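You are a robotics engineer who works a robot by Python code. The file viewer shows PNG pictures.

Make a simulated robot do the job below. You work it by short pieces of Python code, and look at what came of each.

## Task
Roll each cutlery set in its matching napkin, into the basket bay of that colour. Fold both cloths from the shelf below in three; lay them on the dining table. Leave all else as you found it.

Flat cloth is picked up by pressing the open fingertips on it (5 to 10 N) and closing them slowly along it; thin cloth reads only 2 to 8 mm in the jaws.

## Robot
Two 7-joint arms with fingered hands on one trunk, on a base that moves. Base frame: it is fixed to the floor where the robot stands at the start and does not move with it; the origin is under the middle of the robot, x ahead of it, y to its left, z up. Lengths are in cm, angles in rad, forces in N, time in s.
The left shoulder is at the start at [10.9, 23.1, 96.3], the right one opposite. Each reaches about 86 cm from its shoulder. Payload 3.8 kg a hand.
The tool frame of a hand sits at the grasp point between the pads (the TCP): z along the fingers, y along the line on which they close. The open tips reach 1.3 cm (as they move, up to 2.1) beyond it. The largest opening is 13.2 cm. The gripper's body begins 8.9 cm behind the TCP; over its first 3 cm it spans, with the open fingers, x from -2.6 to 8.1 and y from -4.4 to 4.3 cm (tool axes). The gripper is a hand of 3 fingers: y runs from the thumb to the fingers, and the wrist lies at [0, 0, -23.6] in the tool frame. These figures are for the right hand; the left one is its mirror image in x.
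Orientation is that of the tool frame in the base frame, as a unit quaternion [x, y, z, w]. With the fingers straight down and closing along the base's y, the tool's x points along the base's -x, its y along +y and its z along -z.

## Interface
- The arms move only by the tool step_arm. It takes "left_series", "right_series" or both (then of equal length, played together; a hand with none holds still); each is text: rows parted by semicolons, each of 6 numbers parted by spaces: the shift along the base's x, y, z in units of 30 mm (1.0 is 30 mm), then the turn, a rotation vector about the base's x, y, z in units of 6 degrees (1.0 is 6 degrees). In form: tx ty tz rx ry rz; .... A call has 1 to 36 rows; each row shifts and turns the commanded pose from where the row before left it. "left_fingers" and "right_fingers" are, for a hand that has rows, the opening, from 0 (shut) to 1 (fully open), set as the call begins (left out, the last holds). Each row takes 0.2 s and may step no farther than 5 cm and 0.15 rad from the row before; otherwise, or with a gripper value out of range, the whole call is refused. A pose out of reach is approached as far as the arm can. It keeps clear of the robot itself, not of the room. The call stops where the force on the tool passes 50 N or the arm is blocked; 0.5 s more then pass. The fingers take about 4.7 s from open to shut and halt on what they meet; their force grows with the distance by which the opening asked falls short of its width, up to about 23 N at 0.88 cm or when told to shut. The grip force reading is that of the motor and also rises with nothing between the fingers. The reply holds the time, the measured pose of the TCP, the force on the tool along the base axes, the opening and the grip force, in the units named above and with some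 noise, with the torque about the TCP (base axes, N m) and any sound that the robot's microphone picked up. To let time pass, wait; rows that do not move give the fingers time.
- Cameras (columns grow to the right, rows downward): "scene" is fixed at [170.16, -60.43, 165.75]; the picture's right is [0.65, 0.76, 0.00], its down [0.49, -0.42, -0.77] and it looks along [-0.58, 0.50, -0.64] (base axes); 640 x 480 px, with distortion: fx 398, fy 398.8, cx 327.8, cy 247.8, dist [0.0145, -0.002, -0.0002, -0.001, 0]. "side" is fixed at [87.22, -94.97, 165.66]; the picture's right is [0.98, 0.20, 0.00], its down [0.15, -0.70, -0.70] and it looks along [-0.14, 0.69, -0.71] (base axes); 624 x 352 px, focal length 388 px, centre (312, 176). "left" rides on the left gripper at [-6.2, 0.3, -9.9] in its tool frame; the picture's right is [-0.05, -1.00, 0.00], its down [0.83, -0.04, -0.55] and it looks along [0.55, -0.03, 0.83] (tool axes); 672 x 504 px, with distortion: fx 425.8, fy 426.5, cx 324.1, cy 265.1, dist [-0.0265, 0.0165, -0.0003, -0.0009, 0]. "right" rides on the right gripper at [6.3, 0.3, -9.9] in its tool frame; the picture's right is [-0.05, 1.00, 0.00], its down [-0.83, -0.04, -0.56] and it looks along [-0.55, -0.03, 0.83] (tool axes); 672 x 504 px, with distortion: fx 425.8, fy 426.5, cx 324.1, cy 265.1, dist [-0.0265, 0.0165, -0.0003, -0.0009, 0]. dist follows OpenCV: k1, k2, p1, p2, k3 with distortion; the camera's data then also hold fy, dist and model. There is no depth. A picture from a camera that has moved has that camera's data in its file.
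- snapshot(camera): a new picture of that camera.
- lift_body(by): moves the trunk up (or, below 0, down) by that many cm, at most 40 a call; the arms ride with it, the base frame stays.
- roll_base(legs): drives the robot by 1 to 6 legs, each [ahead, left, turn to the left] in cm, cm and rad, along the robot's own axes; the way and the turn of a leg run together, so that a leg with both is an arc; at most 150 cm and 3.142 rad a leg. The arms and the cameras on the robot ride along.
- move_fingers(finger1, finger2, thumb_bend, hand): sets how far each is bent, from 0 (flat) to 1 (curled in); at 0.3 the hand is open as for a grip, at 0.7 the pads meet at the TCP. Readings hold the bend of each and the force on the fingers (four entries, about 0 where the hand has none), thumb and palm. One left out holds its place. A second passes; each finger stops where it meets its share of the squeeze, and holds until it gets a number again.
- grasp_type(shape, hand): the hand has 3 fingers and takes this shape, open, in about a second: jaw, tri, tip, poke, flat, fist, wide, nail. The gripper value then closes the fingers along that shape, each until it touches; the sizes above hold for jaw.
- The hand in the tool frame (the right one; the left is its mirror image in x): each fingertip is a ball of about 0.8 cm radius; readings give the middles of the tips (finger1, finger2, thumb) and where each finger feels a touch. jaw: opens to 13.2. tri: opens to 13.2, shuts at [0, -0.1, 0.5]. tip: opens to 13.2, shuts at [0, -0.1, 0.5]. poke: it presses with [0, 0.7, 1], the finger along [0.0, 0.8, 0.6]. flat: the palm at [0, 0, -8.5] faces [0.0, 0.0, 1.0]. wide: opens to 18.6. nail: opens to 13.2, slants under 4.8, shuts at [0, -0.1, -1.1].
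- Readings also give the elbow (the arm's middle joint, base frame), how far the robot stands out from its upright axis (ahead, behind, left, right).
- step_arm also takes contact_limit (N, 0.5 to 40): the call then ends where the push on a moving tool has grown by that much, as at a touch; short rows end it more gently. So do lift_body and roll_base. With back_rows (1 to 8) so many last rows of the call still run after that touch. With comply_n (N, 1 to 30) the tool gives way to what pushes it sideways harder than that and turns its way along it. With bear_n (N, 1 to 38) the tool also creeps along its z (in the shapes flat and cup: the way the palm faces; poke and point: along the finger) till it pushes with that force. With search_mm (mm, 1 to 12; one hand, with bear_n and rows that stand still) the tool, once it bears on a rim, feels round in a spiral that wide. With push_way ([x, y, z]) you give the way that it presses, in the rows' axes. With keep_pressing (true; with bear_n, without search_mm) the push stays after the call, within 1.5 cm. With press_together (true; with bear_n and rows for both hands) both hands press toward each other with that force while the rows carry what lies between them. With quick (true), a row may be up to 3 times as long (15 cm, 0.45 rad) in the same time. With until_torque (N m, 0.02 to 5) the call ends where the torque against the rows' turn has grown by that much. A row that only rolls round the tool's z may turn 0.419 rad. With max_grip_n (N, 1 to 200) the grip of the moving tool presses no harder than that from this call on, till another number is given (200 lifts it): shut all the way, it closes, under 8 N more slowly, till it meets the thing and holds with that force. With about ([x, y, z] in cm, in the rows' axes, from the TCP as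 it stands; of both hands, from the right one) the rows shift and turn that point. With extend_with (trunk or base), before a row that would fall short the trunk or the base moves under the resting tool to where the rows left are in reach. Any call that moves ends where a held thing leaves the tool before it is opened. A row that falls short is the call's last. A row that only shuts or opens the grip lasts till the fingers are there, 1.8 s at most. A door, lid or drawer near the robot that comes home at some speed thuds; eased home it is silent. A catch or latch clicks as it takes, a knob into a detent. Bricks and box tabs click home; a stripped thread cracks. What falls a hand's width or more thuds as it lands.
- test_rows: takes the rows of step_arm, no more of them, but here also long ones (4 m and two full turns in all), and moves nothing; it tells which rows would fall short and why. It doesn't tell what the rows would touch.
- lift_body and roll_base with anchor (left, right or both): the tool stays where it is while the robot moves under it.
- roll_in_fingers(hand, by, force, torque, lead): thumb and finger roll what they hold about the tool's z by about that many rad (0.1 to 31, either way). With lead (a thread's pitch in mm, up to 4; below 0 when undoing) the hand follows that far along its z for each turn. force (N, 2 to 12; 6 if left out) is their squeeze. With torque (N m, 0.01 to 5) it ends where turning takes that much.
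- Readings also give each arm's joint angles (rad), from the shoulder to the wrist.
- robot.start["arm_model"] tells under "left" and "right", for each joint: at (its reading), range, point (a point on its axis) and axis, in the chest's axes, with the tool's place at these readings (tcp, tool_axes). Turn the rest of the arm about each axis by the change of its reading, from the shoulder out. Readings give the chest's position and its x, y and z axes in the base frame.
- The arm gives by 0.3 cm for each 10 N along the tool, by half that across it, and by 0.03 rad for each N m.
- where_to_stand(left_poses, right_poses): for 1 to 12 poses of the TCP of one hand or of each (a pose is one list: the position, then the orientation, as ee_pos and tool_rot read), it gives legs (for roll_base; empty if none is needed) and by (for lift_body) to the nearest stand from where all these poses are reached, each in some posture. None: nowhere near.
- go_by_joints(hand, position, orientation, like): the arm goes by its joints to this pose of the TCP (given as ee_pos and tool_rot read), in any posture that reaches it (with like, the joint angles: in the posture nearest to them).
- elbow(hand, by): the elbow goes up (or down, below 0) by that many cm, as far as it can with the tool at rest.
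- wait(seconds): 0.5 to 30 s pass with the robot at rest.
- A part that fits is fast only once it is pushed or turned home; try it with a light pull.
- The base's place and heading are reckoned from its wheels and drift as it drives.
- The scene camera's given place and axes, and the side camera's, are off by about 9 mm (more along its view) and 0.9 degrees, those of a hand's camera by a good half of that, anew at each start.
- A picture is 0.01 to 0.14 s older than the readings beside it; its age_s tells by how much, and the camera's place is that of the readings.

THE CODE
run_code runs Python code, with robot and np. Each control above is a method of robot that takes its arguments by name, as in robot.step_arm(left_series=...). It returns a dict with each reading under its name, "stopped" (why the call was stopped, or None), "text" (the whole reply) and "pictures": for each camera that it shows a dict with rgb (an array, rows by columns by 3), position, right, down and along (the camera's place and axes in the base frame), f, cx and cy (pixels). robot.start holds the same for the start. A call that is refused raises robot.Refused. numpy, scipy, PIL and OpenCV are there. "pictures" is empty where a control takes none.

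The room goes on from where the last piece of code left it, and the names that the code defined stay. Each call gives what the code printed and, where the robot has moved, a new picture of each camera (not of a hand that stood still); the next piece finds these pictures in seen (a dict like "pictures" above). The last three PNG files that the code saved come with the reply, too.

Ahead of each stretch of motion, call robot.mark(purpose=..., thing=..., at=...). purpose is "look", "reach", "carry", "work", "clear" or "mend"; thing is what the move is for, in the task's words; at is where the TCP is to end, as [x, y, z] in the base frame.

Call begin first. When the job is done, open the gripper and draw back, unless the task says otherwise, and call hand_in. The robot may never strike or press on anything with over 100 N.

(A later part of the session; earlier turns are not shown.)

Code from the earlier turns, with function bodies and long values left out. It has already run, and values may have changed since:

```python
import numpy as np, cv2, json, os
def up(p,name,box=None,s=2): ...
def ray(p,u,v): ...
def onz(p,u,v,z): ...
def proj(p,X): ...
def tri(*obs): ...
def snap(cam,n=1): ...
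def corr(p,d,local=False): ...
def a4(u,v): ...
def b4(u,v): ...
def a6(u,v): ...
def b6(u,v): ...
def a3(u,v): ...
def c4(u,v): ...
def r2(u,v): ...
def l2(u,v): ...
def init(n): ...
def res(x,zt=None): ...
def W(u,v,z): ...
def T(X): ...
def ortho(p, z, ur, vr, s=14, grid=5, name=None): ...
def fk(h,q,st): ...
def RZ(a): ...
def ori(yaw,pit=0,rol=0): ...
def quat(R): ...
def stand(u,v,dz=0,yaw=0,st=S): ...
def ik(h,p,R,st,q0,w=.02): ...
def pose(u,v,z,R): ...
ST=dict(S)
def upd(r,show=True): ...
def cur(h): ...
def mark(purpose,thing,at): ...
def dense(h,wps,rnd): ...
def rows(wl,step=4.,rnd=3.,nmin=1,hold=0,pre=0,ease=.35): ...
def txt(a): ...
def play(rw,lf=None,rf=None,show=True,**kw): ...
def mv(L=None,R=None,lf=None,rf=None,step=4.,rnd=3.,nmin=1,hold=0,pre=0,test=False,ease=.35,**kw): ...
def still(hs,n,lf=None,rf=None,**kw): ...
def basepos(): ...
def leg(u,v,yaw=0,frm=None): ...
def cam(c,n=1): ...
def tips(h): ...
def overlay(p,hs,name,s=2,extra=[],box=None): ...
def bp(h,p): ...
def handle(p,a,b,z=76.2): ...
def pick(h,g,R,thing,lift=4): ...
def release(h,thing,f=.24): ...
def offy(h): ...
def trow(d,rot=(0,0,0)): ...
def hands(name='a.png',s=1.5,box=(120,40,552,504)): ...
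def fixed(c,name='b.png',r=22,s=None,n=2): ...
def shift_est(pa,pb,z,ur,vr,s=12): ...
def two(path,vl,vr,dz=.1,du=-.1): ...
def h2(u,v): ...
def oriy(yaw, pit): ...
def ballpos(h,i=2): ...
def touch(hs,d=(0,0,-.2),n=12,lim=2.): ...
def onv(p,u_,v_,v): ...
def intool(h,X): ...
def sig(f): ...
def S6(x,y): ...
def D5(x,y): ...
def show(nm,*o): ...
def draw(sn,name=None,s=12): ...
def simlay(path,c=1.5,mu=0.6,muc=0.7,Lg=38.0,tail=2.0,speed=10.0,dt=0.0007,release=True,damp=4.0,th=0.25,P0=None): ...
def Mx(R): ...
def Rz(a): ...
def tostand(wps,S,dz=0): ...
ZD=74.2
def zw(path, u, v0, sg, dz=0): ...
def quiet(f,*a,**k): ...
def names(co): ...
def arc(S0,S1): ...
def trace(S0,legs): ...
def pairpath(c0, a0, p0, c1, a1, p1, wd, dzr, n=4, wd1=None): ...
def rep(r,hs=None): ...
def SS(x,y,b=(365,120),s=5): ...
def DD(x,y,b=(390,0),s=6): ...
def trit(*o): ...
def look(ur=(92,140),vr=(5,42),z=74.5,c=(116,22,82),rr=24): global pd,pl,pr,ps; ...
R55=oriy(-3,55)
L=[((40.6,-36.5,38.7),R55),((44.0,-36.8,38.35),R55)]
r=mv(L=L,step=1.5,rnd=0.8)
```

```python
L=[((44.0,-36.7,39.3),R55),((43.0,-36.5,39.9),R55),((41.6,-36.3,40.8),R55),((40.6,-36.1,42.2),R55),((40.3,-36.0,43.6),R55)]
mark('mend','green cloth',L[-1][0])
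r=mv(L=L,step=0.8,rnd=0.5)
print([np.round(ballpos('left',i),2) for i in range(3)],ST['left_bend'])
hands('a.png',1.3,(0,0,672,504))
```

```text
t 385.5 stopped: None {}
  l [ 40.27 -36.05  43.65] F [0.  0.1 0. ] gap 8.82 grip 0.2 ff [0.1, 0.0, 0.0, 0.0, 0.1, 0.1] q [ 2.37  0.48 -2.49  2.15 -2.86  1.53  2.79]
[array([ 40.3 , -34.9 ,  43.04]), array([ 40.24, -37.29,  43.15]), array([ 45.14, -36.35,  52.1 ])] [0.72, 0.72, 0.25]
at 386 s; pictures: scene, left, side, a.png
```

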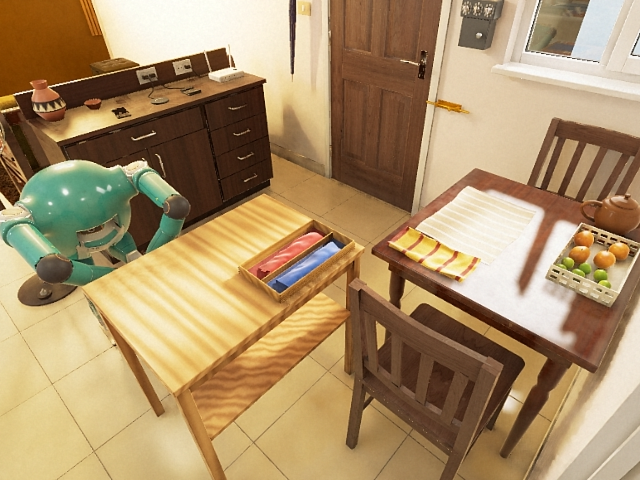

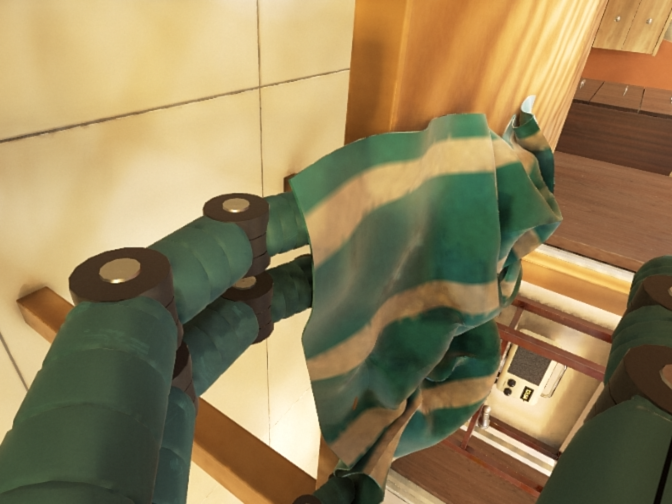

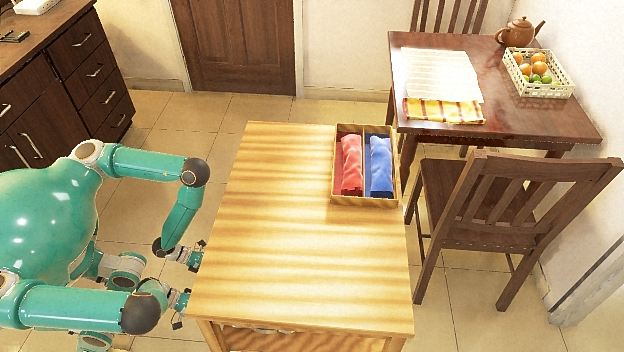

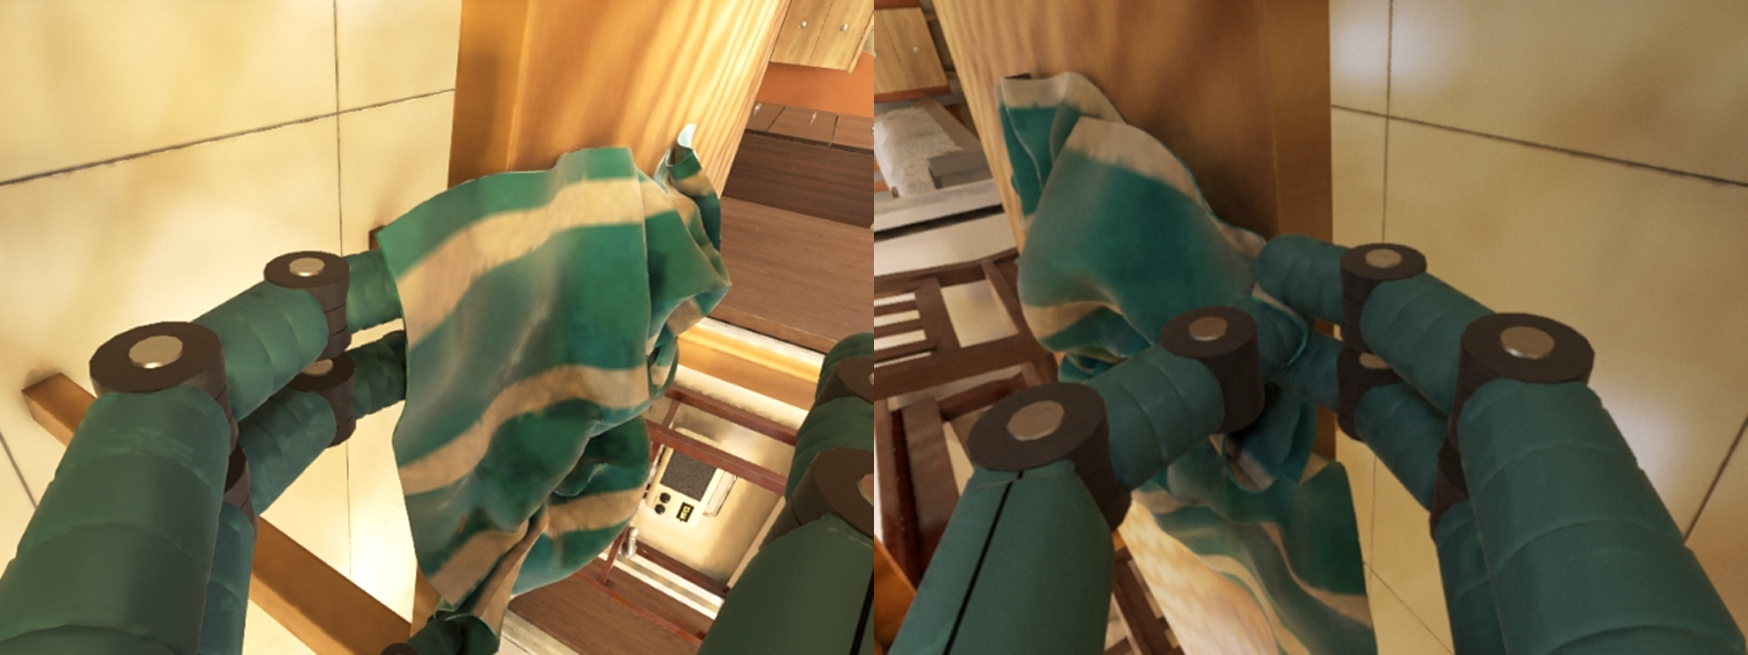

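```python
r=mv(L=[((41.1,-36.0,44.1),R55)],step=0.8)
r=robot.move_fingers(thumb_bend=0.8,hand='left');upd(r)
print([np.round(ballpos('left',i),2) for i in range(3)],ST['left_bend'])
hands('a.png',1.3,(0,0,672,504))
```

```text
t 386.3 stopped: None {}
  l [ 41.16 -35.98  44.05] F [-0.2  0.2  0. ] gap 8.82 grip 0.1 ff [0.1, 0.1, 0.1, 0.0, 0.0, 0.1] q [ 2.38  0.52 -2.48  2.15 -2.86  1.51  2.76]
t 387.7 stopped: None {}
  l [ 41.13 -36.01  44.08] F [-0.2  0.1  0. ] gap 1.06 grip 0.0 ff [0.1, 0.1, 0.1, 0.0, 0.0, 0.1] q [ 2.38  0.52 -2.48  2.15 -2.86  1.51  2.76]
  r [ 41.   -52.12  44.75] F [-1.4 -0.7  1.4] gap 0.0 grip 23.3 ff [0.0, 0.0, 0.0, 0.0, 0.0, 0.0] q [ 2.31  0.54 -2.29  2.09 -2.8   1.54  2.58]
[array([ 41.16, -34.85,  43.47]), array([ 41.1 , -37.25,  43.59]), array([ 42.78, -36.11,  45.11])] [0.72, 0.72, 0.69]
at 388 s; pictures: scene, left, side, a.png
```

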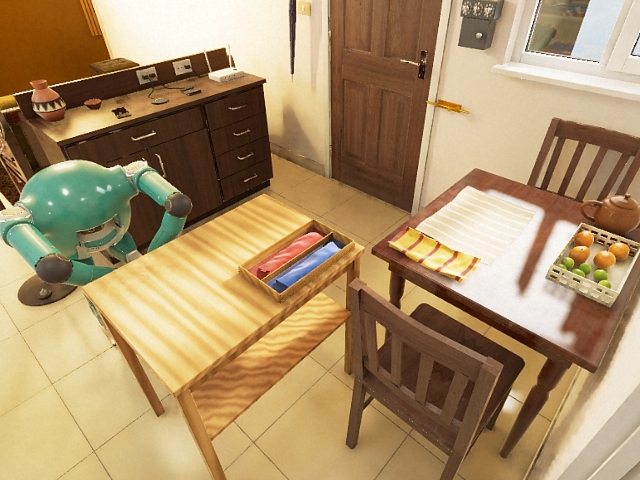

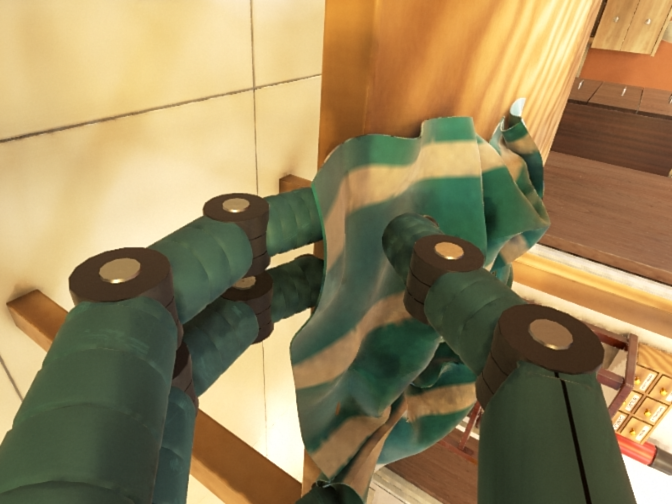

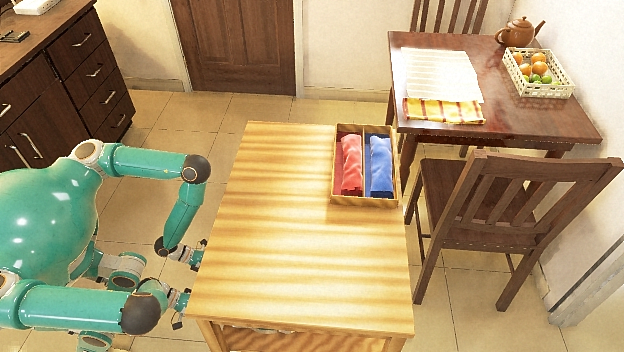

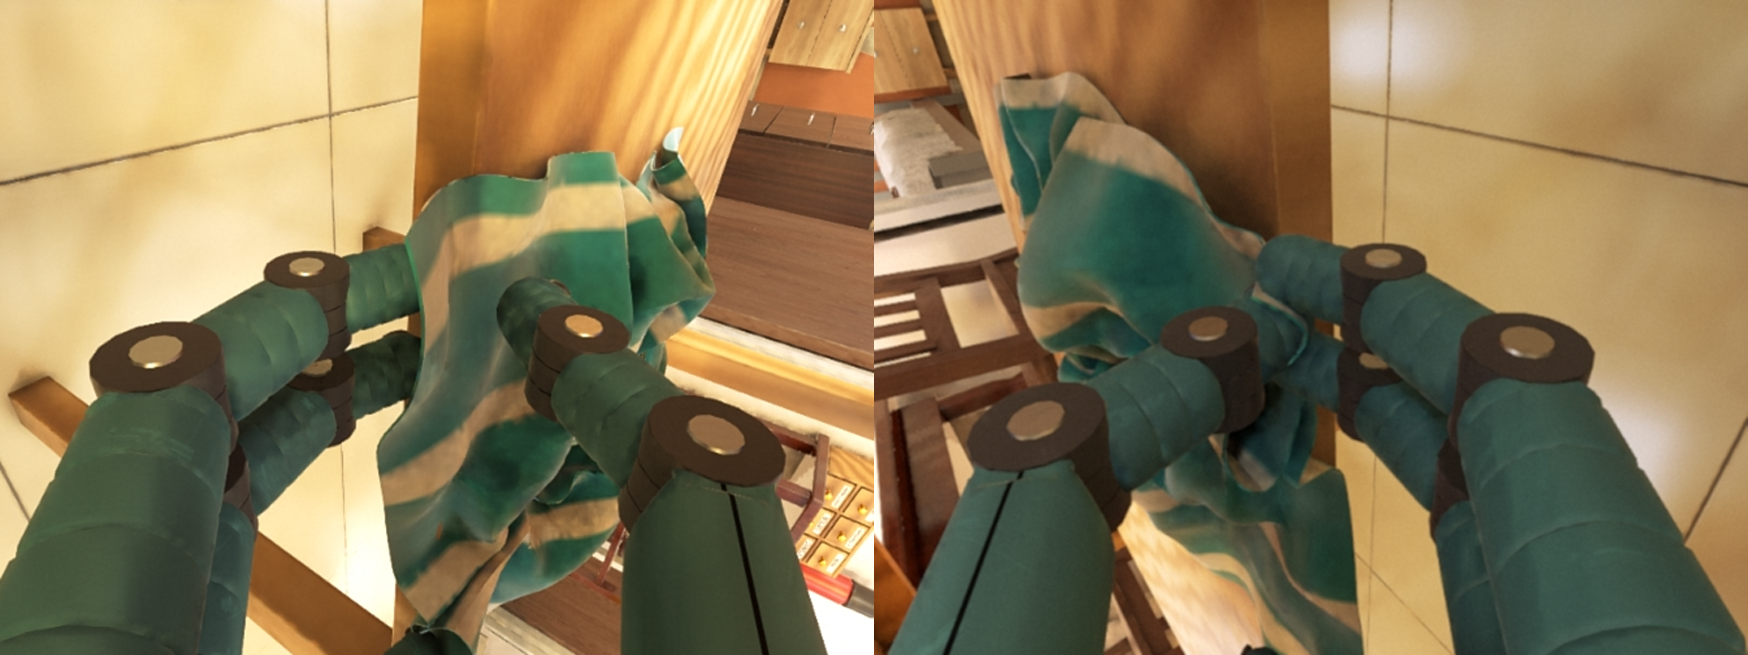

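```python
r=robot.move_fingers(thumb_bend=0.8,hand='left');upd(r,False)
print([np.round(ballpos('left',i),2) for i in range(3)],ST['left_bend'],ST['left_finger_gap'])
up(cam('left'),'b.png',(150,80,550,450),2.2)
r=still(['left'],2,lf=0)
print([np.round(ballpos('left',i),2) for i in range(3)],ST['left_bend'])
hands('a.png',1.3,(0,0,672,504))
```

```text
[array([ 40.94, -34.85,  43.11]), array([ 40.99, -37.21,  43.19]), array([ 41.04, -36.01,  44.12])] [0.7, 0.7, 0.73] 0.1
t 389.4 stopped: None {}
  l [ 41.13 -36.01  44.08] F [-0.1  0.1  0.1] gap 0.19 grip 23.5 ff [0.0, 0.1, 0.0, 0.0, 0.1, 0.1] q [ 2.38  0.52 -2.48  2.15 -2.86  1.51  2.76]
[array([ 41.22, -34.85,  43.26]), array([ 41.1 , -37.22,  43.31]), array([ 41.08, -36.03,  44.1 ])] [0.71, 0.71, 0.74]
at 389 s; pictures: scene, left, side, b.png, a.png
```

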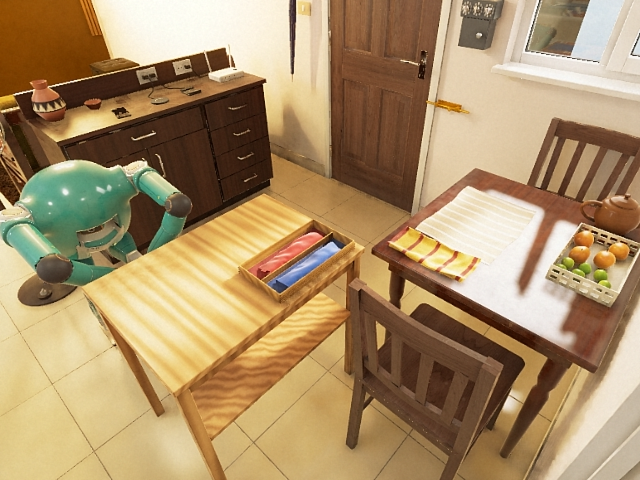

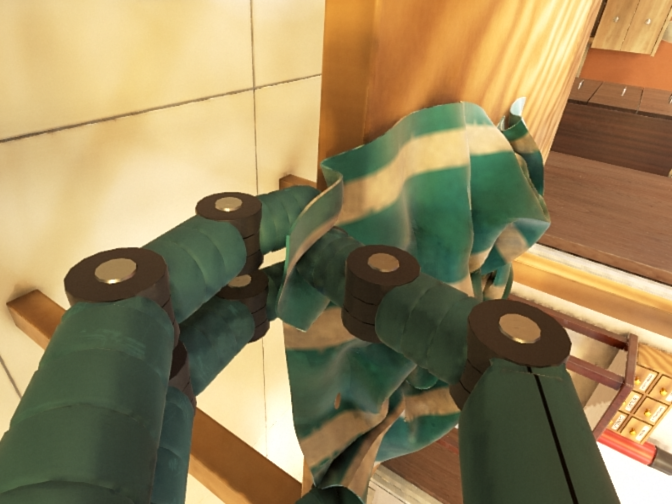

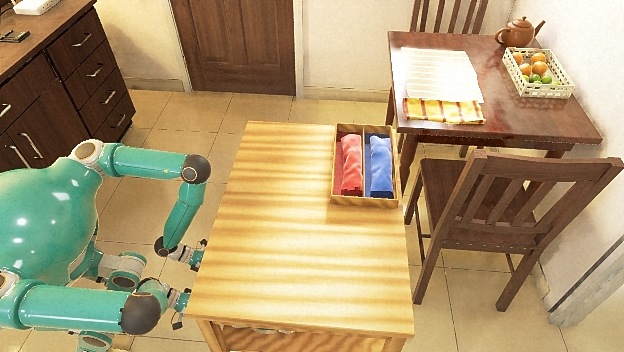

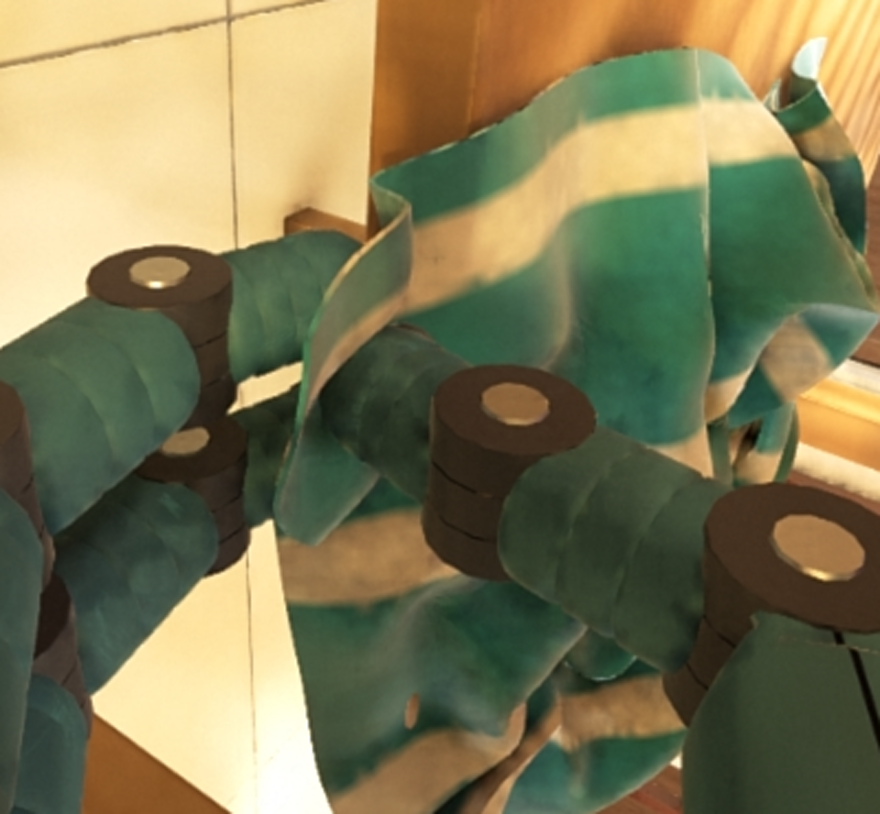

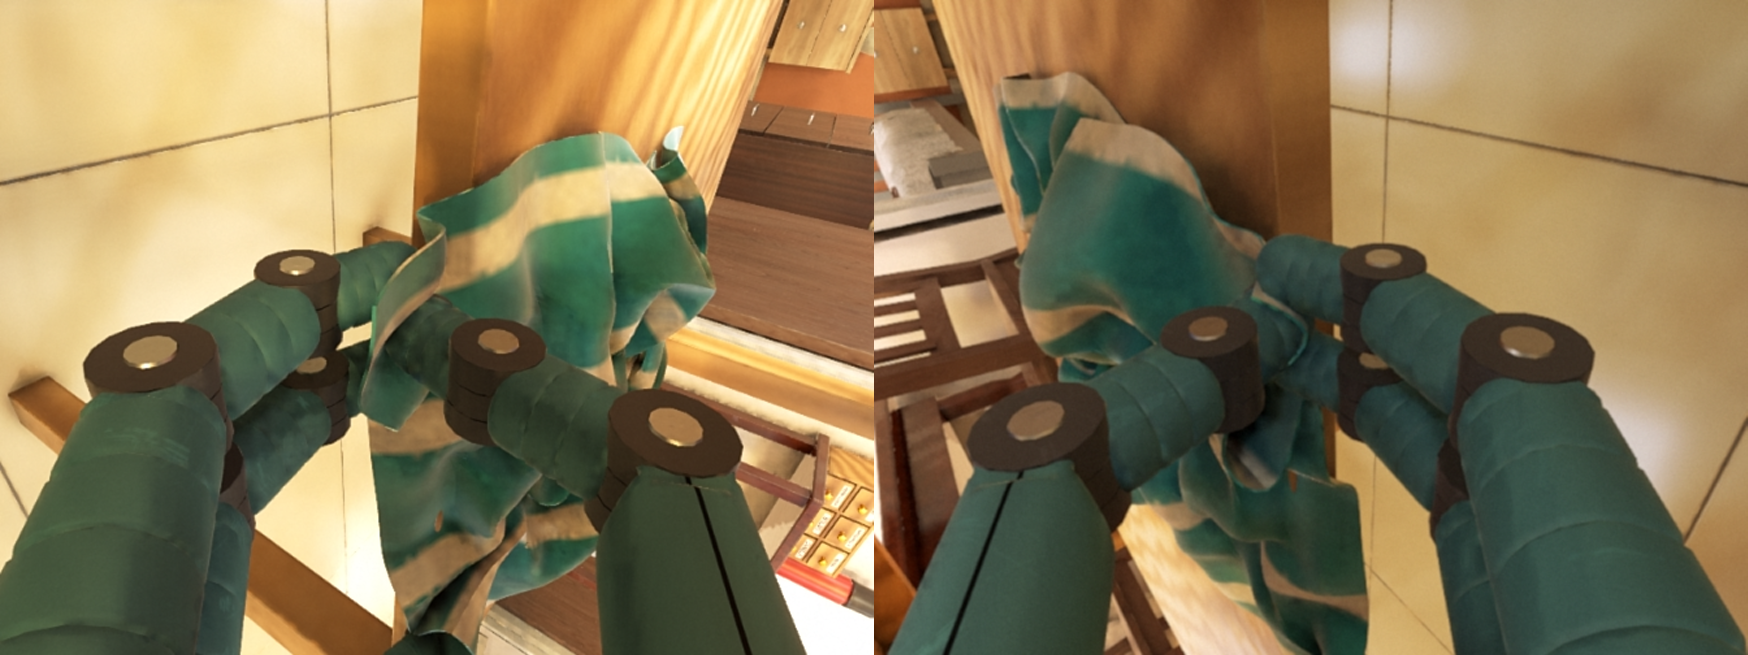

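```python
L=[((38,-35,46),oriy(-3,52)),((34.8,-33.6,47),oriy(-3,42))]
R=[((37.5,-53.3,46.2),oriy(-3,52)),((33.8,-54.8,47),oriy(-3,42))]
t_=quiet(mv,L=L,R=R,step=1.5,test=True);print(t_)
if 'every row' in t_:
    mark('carry','green cloth',L[-1][0])
    r=mv(L=L,R=R,step=1.5)
    hands('a.png',1.3,(0,0,672,504))
```

```text
9 every row is in reach
t 391.6 stopped: None {}
  l [ 34.78 -33.55  47.03] F [-0.2  0.   0.1] gap 0.13 grip 23.3 ff [0.1, 0.0, 0.0, 0.0, 0.0, 0.0] q [ 2.32  0.82 -2.25  2.42 -2.77  1.51  2.47]
  r [ 33.83 -54.8   47.03] F [-1.4 -0.5  0.8] gap 0.0 grip 23.3 ff [0.0, 0.0, 0.0, 0.0, 0.0, 0.0] q [ 2.35  0.7  -2.22  2.37 -2.69  1.52  2.53]
at 392 s; pictures: scene, right, left, side, a.png
```

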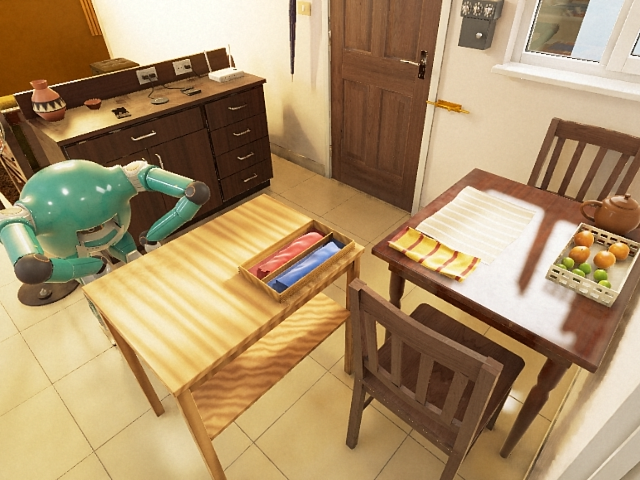

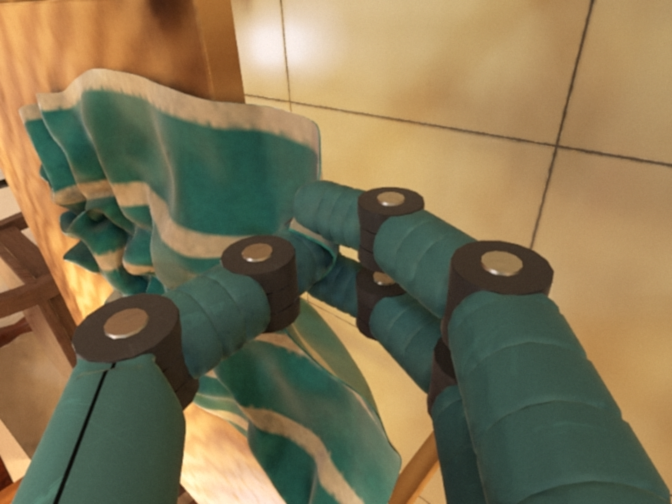

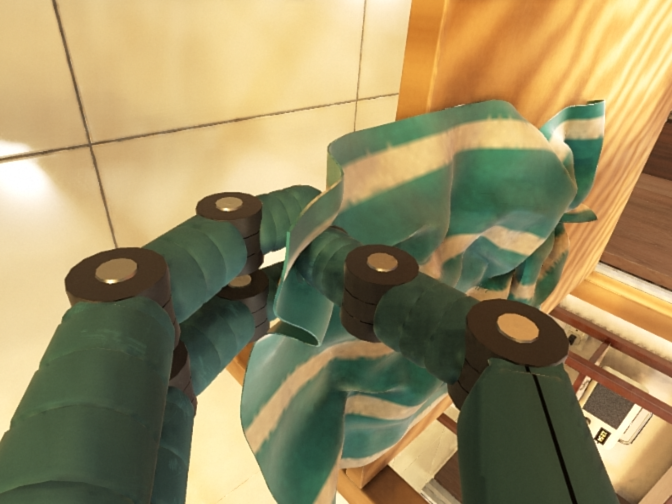

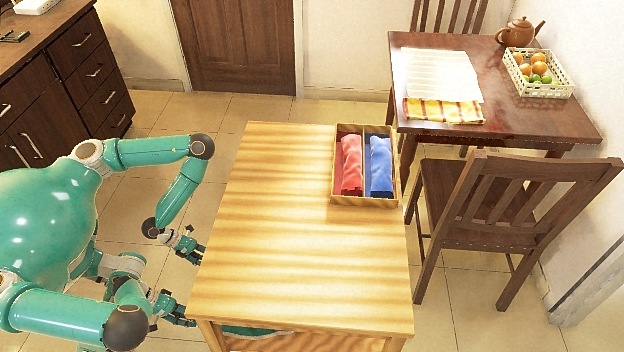

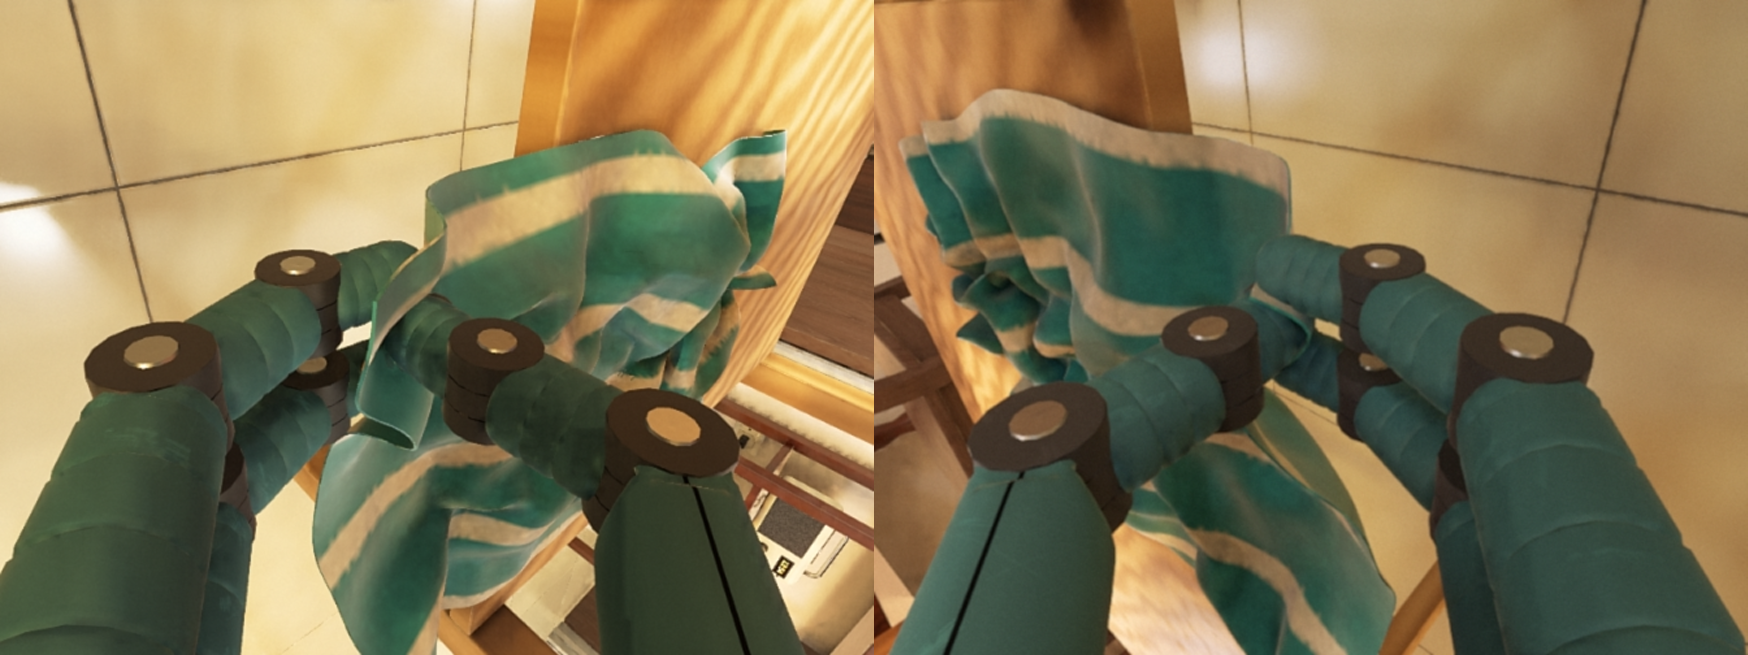

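```python
mark('carry','green cloth',(38,-32,125))
r=robot.lift_body(by=22);upd(r)
for p1 in (5,15,0):
    L=[((34.8,-33.0,82),oriy(-3,p1)),((34.8,-32.4,100),oriy(-3,p1)),((38,-32.4,124),oriy(-3,40))]
    R=[((33.7,-55.6,82),oriy(-3,p1)),((33.6,-56.0,100),oriy(-3,p1)),((36.8,-56.0,124.4),oriy(-3,40))]
    t_=quiet(mv,L=L,R=R,step=4,test=True);print(p1,t_)
    if 'every row' in t_: break
if 'every row' in t_:
    r=mv(L=L,R=R,step=4)
    fixed((38,-44,104),'b.png',30)
hands('a.png',1.3,(0,0,672,504))
```

```text
t 395.1 stopped: None {}
  l [ 34.81 -33.6   68.86] F [-0.1  0.3  0. ] gap 0.11 grip 22.6 ff [0.1, 0.1, 0.1, 0.0, 0.1, 0.0] q [ 1.49  0.96 -1.49  2.28 -2.86  1.54  1.8 ]
  r [ 33.84 -54.81  68.92] F [-1.4 -0.4  0.8] gap 0.0 grip 22.6 ff [0.0, 0.0, 0.0, 0.0, 0.0, 0.1] q [ 1.44  0.86 -1.41  2.24 -2.86  1.62  1.76]
5 22 every row is in reach
t 400.2 stopped: None {}
  l [ 38.06 -32.41 124.16] F [-0.3 -0.1  0. ] gap 0.0 grip 23.6 ff [0.0, 0.0, 0.0, 0.0, 0.1, 0.0] q [ 2.68  1.12 -1.09  1.67 -1.54  1.89  1.12]
  r [ 36.76 -56.03 124.49] F [-1.7 -0.5  0.8] gap 0.0 grip 23.0 ff [0.0, 0.0, 0.0, 0.1, 0.0, 0.1] q [ 2.73  1.04 -1.14  1.62 -1.54  1.89  1.18]
at 402 s; pictures: scene, right, left, side, b.png, a.png
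```

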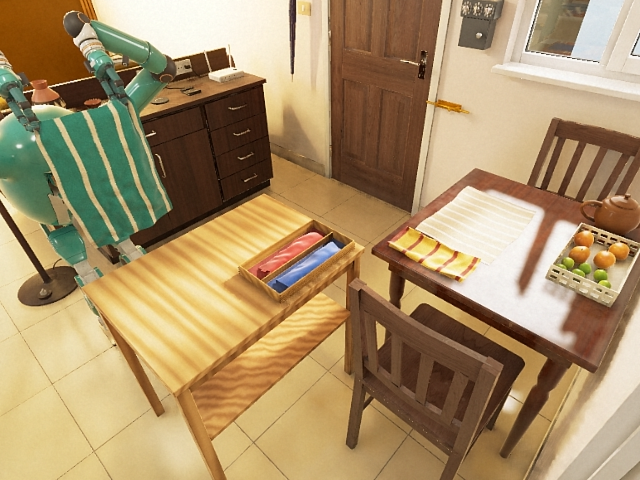

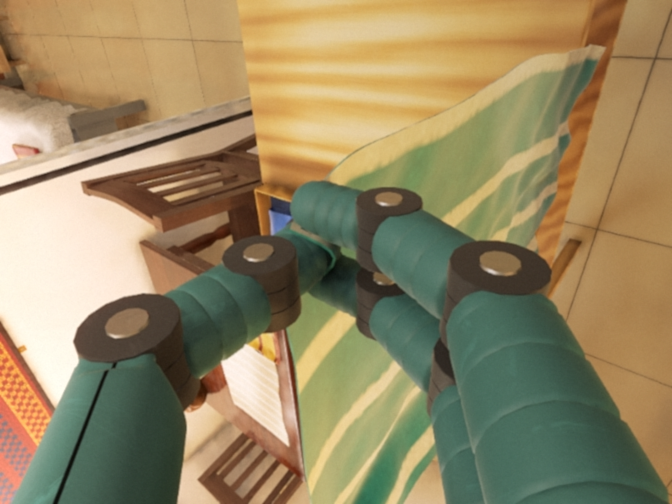

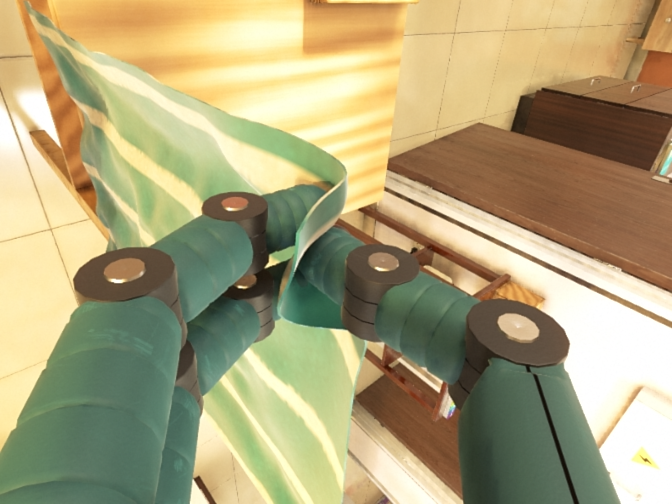

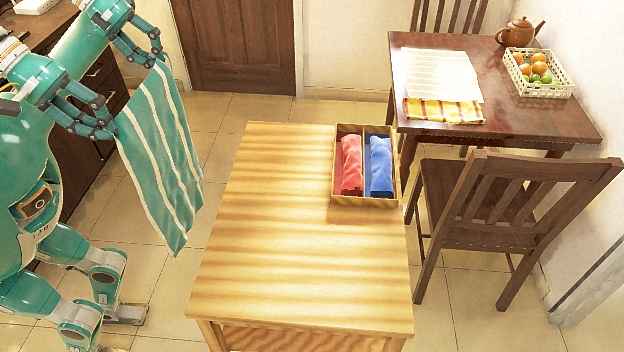

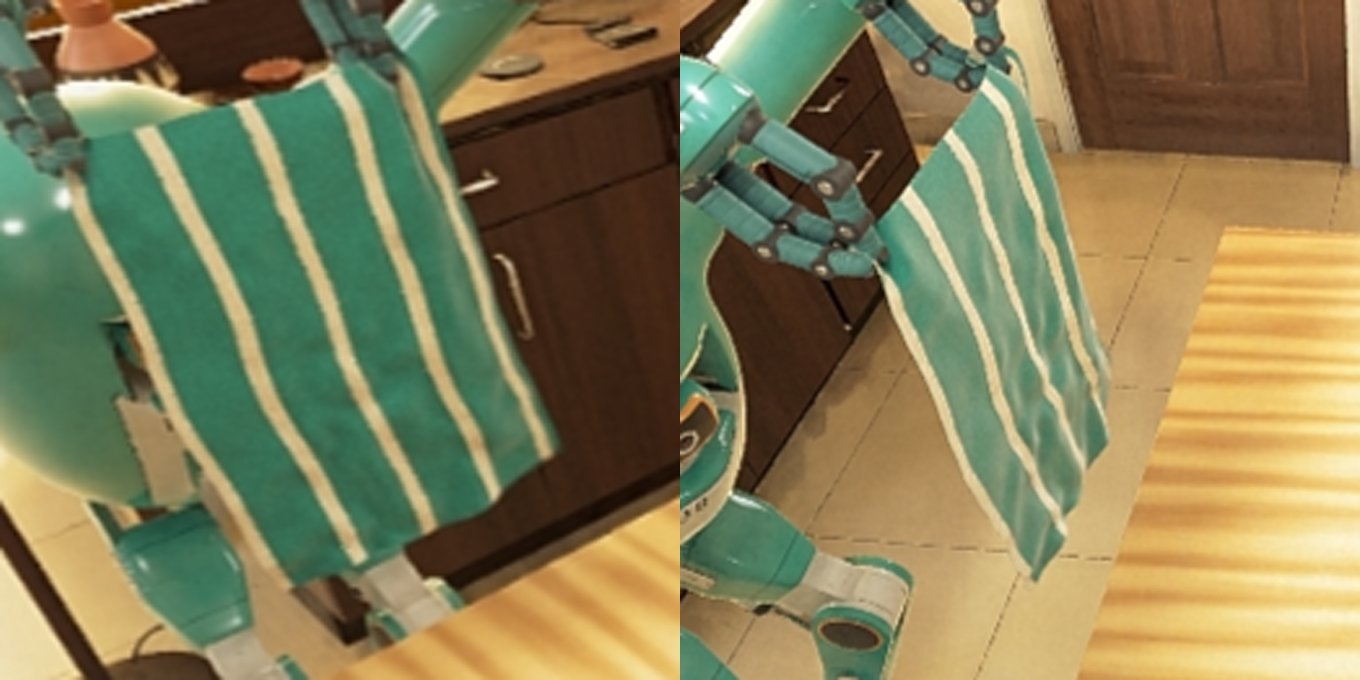

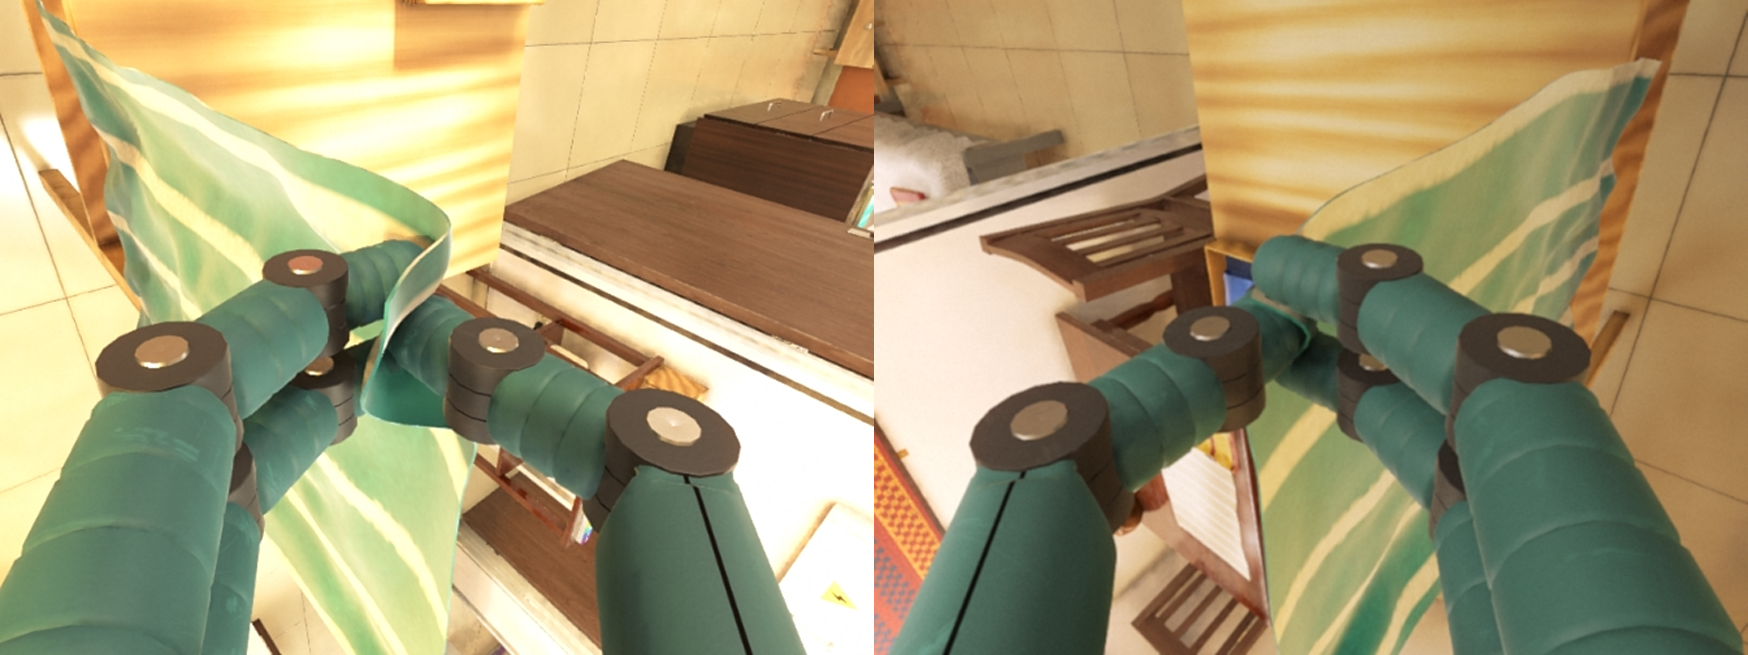

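```python
ps=cam('scene',3);pd=cam('side',3)
up(ps,'a.png',(10,70,190,260),5)
up(pd,'b.png',(80,35,220,270),4)
```

```text
at 402 s; pictures: a.png, b.png
```

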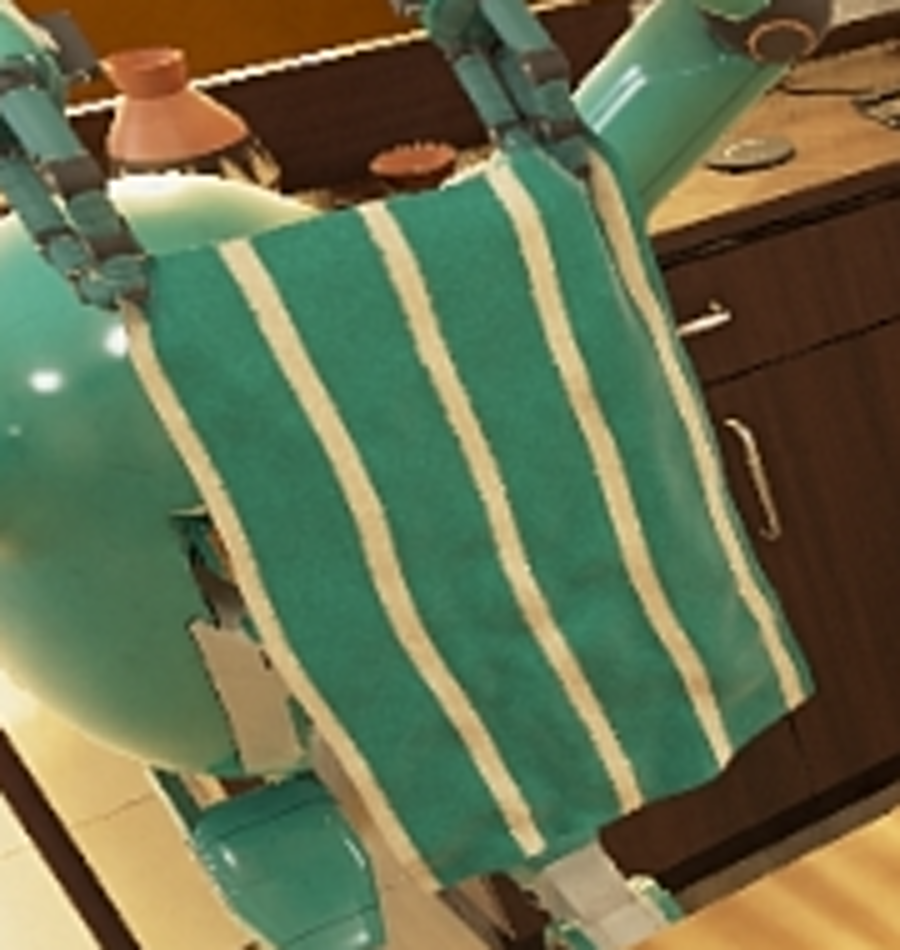

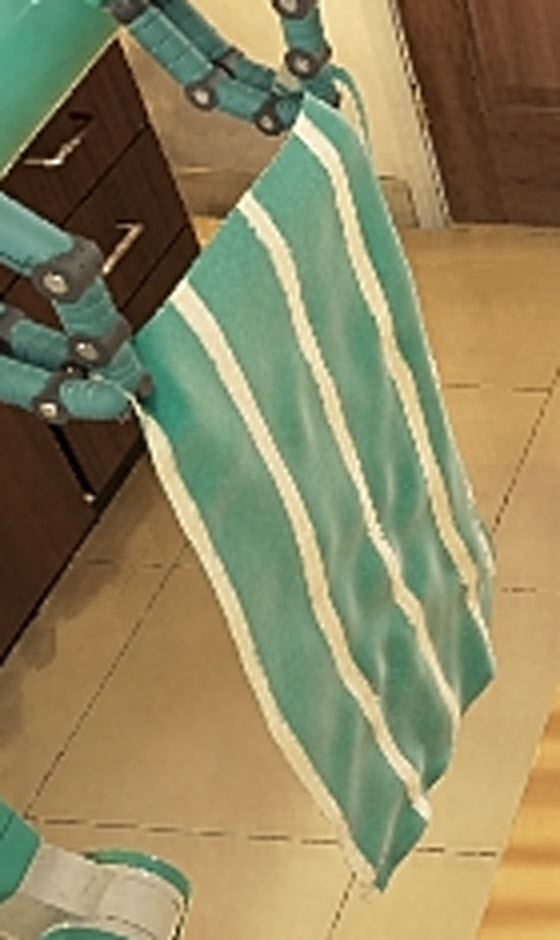

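```python
S_=lambda x,y:SS(x,y,(10,70),5);D_=lambda x,y:DD(x,y,(80,35),4)
for nm,a_,b_ in [('BR',(433,895),(372,898)),('s2',(535,853),(423,815)),('s3',(630,808),(456,727)),('s4',(725,768),(487,650)),
                 ('t2',(233,242),(177,290)),('t3',(372,206),(243,198)),('t4',(497,168),(298,122))]:
    print(nm,trit(S_(*a_),D_(*b_)))
print(cur('left')[0],cur('right')[0],basepos())
# left chair: back posts
for nm,a_,b_ in [('post near top',(552,120),None)]:
    print([np.round(T(onz(ps,552,120,z)),1) for z in (85,90,95,100)])
up(ps,'a.png',(440,90,640,280),4);up(pd,'b.png',(370,0,560,100),5)
```

```text
BR (array([ 37.9, -56.3,  83.3]), [0.17, 0.17])
s2 (array([ 39.2, -50.1,  83.6]), [0.02, 0.02])
s3 (array([ 39.4, -43.4,  83.9]), [0.21, 0.21])
s4 (array([ 39.3, -36.5,  83.6]), [0.3, 0.3])
t2 (array([ 38.1, -51.1, 124.9]), [0.05, 0.05])
t3 (array([ 38.2, -44. , 125. ]), [0.04, 0.04])
t4 (array([ 38.3, -37. , 125.1]), [0.07, 0.07])
[ 38.05871222 -32.41159116 124.16      ] [ 36.75957501 -56.02559638 124.49      ] (array([-15.04, -45.62]), np.float64(-2.34))
[array([111.7, 143.8,  85. ]), array([114.8, 130. ,  90. ]), array([118. , 116.1,  95. ]), array([121.1, 102.3, 100. ])]
at 402 s; pictures: a.png, b.png
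```

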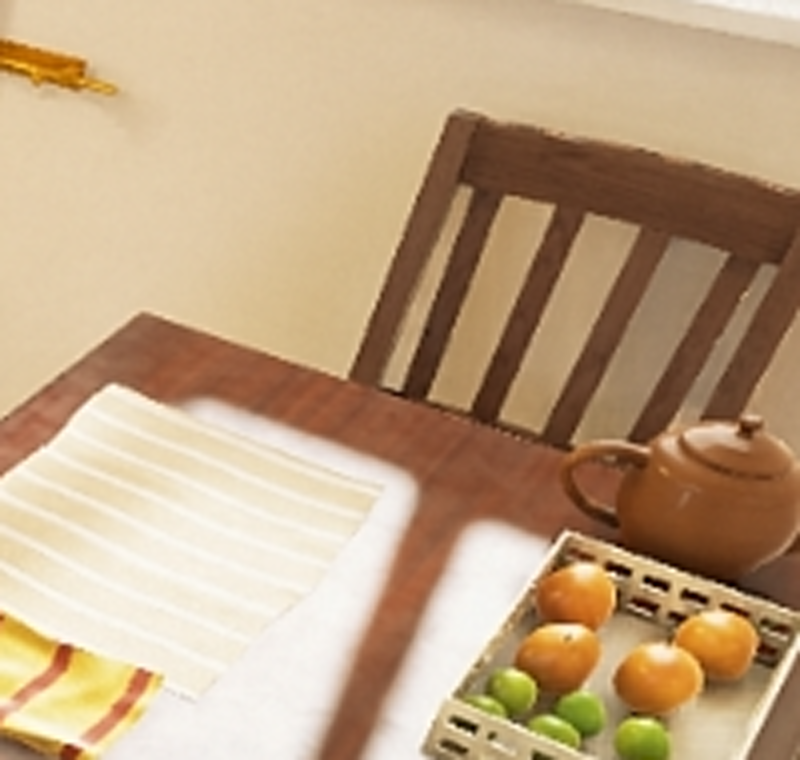

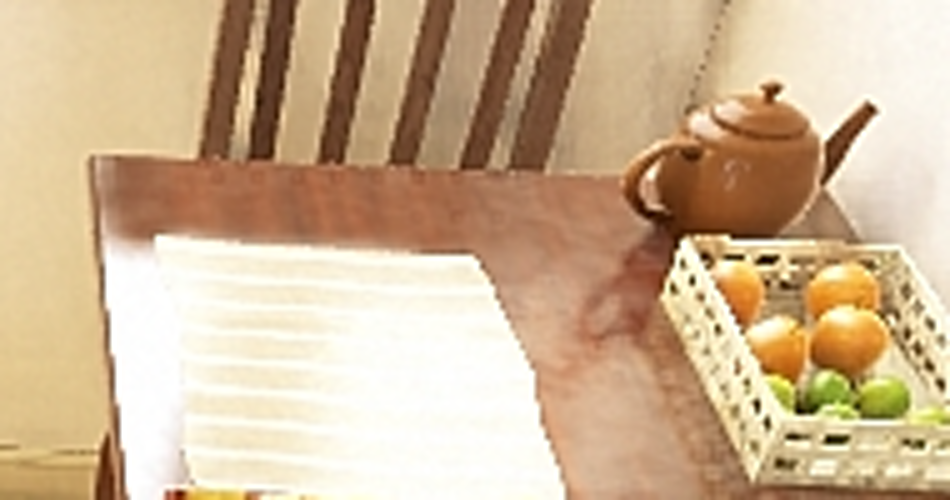

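```python
def gz(path,u,dz=0): return [((u,v,ZD+z+dz),oriy(90,p)) for v,z,p in path]
GP=[(94.8,43,22),(94.8,35,22),(88,32.5,22),(72.5,30,22),(76.5,28.3,22),(78.4,27.3,20),(86,22.7,15),(93,17.8,12),(93.8,14.4,15),(92.8,12.2,20),(87,8,30),(80,3.8,42),(74,4.4,45)]
for S in [(74.5,58,42),(74,60,42),(75,60,38),(73,57,45)]:
    L=tostand(gz(GP,103.6),S);R=tostand(gz(GP,127.2),S)
    print(S,quiet(mv,L=L,R=R,step=4.95,rnd=0.5,test=True))
```

```text
(74.5, 58, 42) 31 every row is in reach
(74, 60, 42) 31 every row is in reach
(75, 60, 38) 31 every row is in reach
(73, 57, 45) 30 every row is in reach
at 402 s; pictures: scene, side
```

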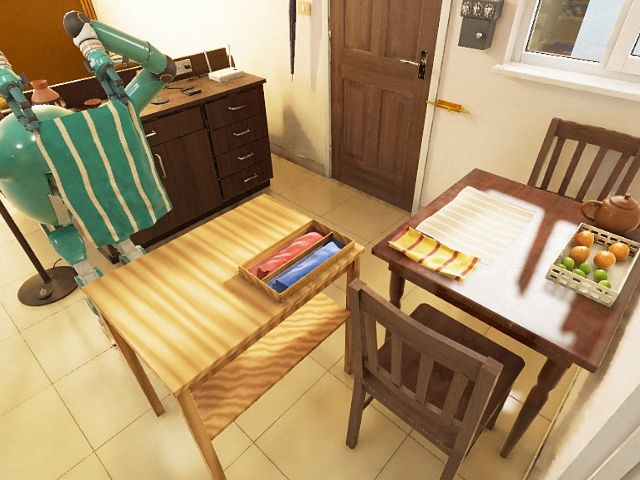

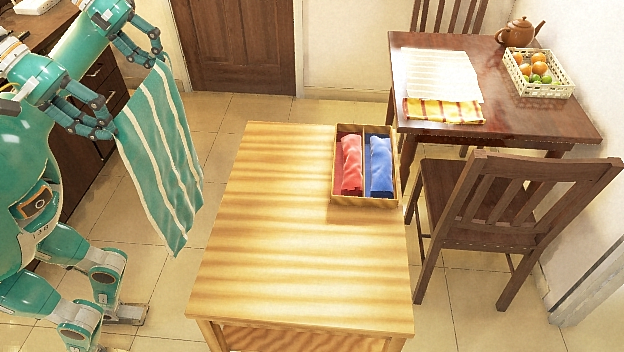

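```python
S0=(-13.4,-46.0,0.7)
legs=[arc(S0,(13,46,0.7)),arc((13,46,0.7),(74,58.5,42))]
print(legs,trace(S0,legs))
mark('carry','green cloth',(112,93,124))
r=robot.roll_base(legs=legs);upd(r)
print(basepos())
pl=cam('left',2);pr=cam('right',2)
ortho(pl,74.2,(85,150),(55,125),s=9,grid=5,name='a.png');ortho(pr,74.2,(85,150),(55,125),s=9,grid=5,name='b.png')
fixed((112,92,104),'c.png',34)
```

```text
[[27.5, 91.7, 0.0], [62.7, -10.8, 0.721]] [[-8.0, -28.0, 1.0], [-3.0, -9.0, 1.0], [2.0, 9.0, 1.0], [8.0, 28.0, 1.0], [13.0, 46.0, 1.0], [26.0, 45.0, 9.0], [38.0, 46.0, 17.0], [51.0, 48.0, 25.0], [63.0, 53.0, 34.0], [74.0, 59.0, 42.0]]
t 413.5 stopped: None {}
  l [114.14  98.11 124.16] F [-0.  -0.3 -0.2] gap 0.0 grip 23.6 ff [0.1, 0.0, 0.1, 0.1, 0.0, 0.1] q [ 2.68  1.13 -1.09  1.67 -1.54  1.89  1.12]
  r [127.99  78.99 124.52] F [-0.5 -0.9  0.7] gap 0.0 grip 22.9 ff [0.1, 0.0, 0.0, 0.0, 0.0, 0.0] q [ 2.73  1.04 -1.14  1.62 -1.54  1.89  1.18]
(array([79.89, 54.29]), np.float64(36.5))
at 416 s; pictures: scene, right, left, side, a.png, b.png, c.png
```

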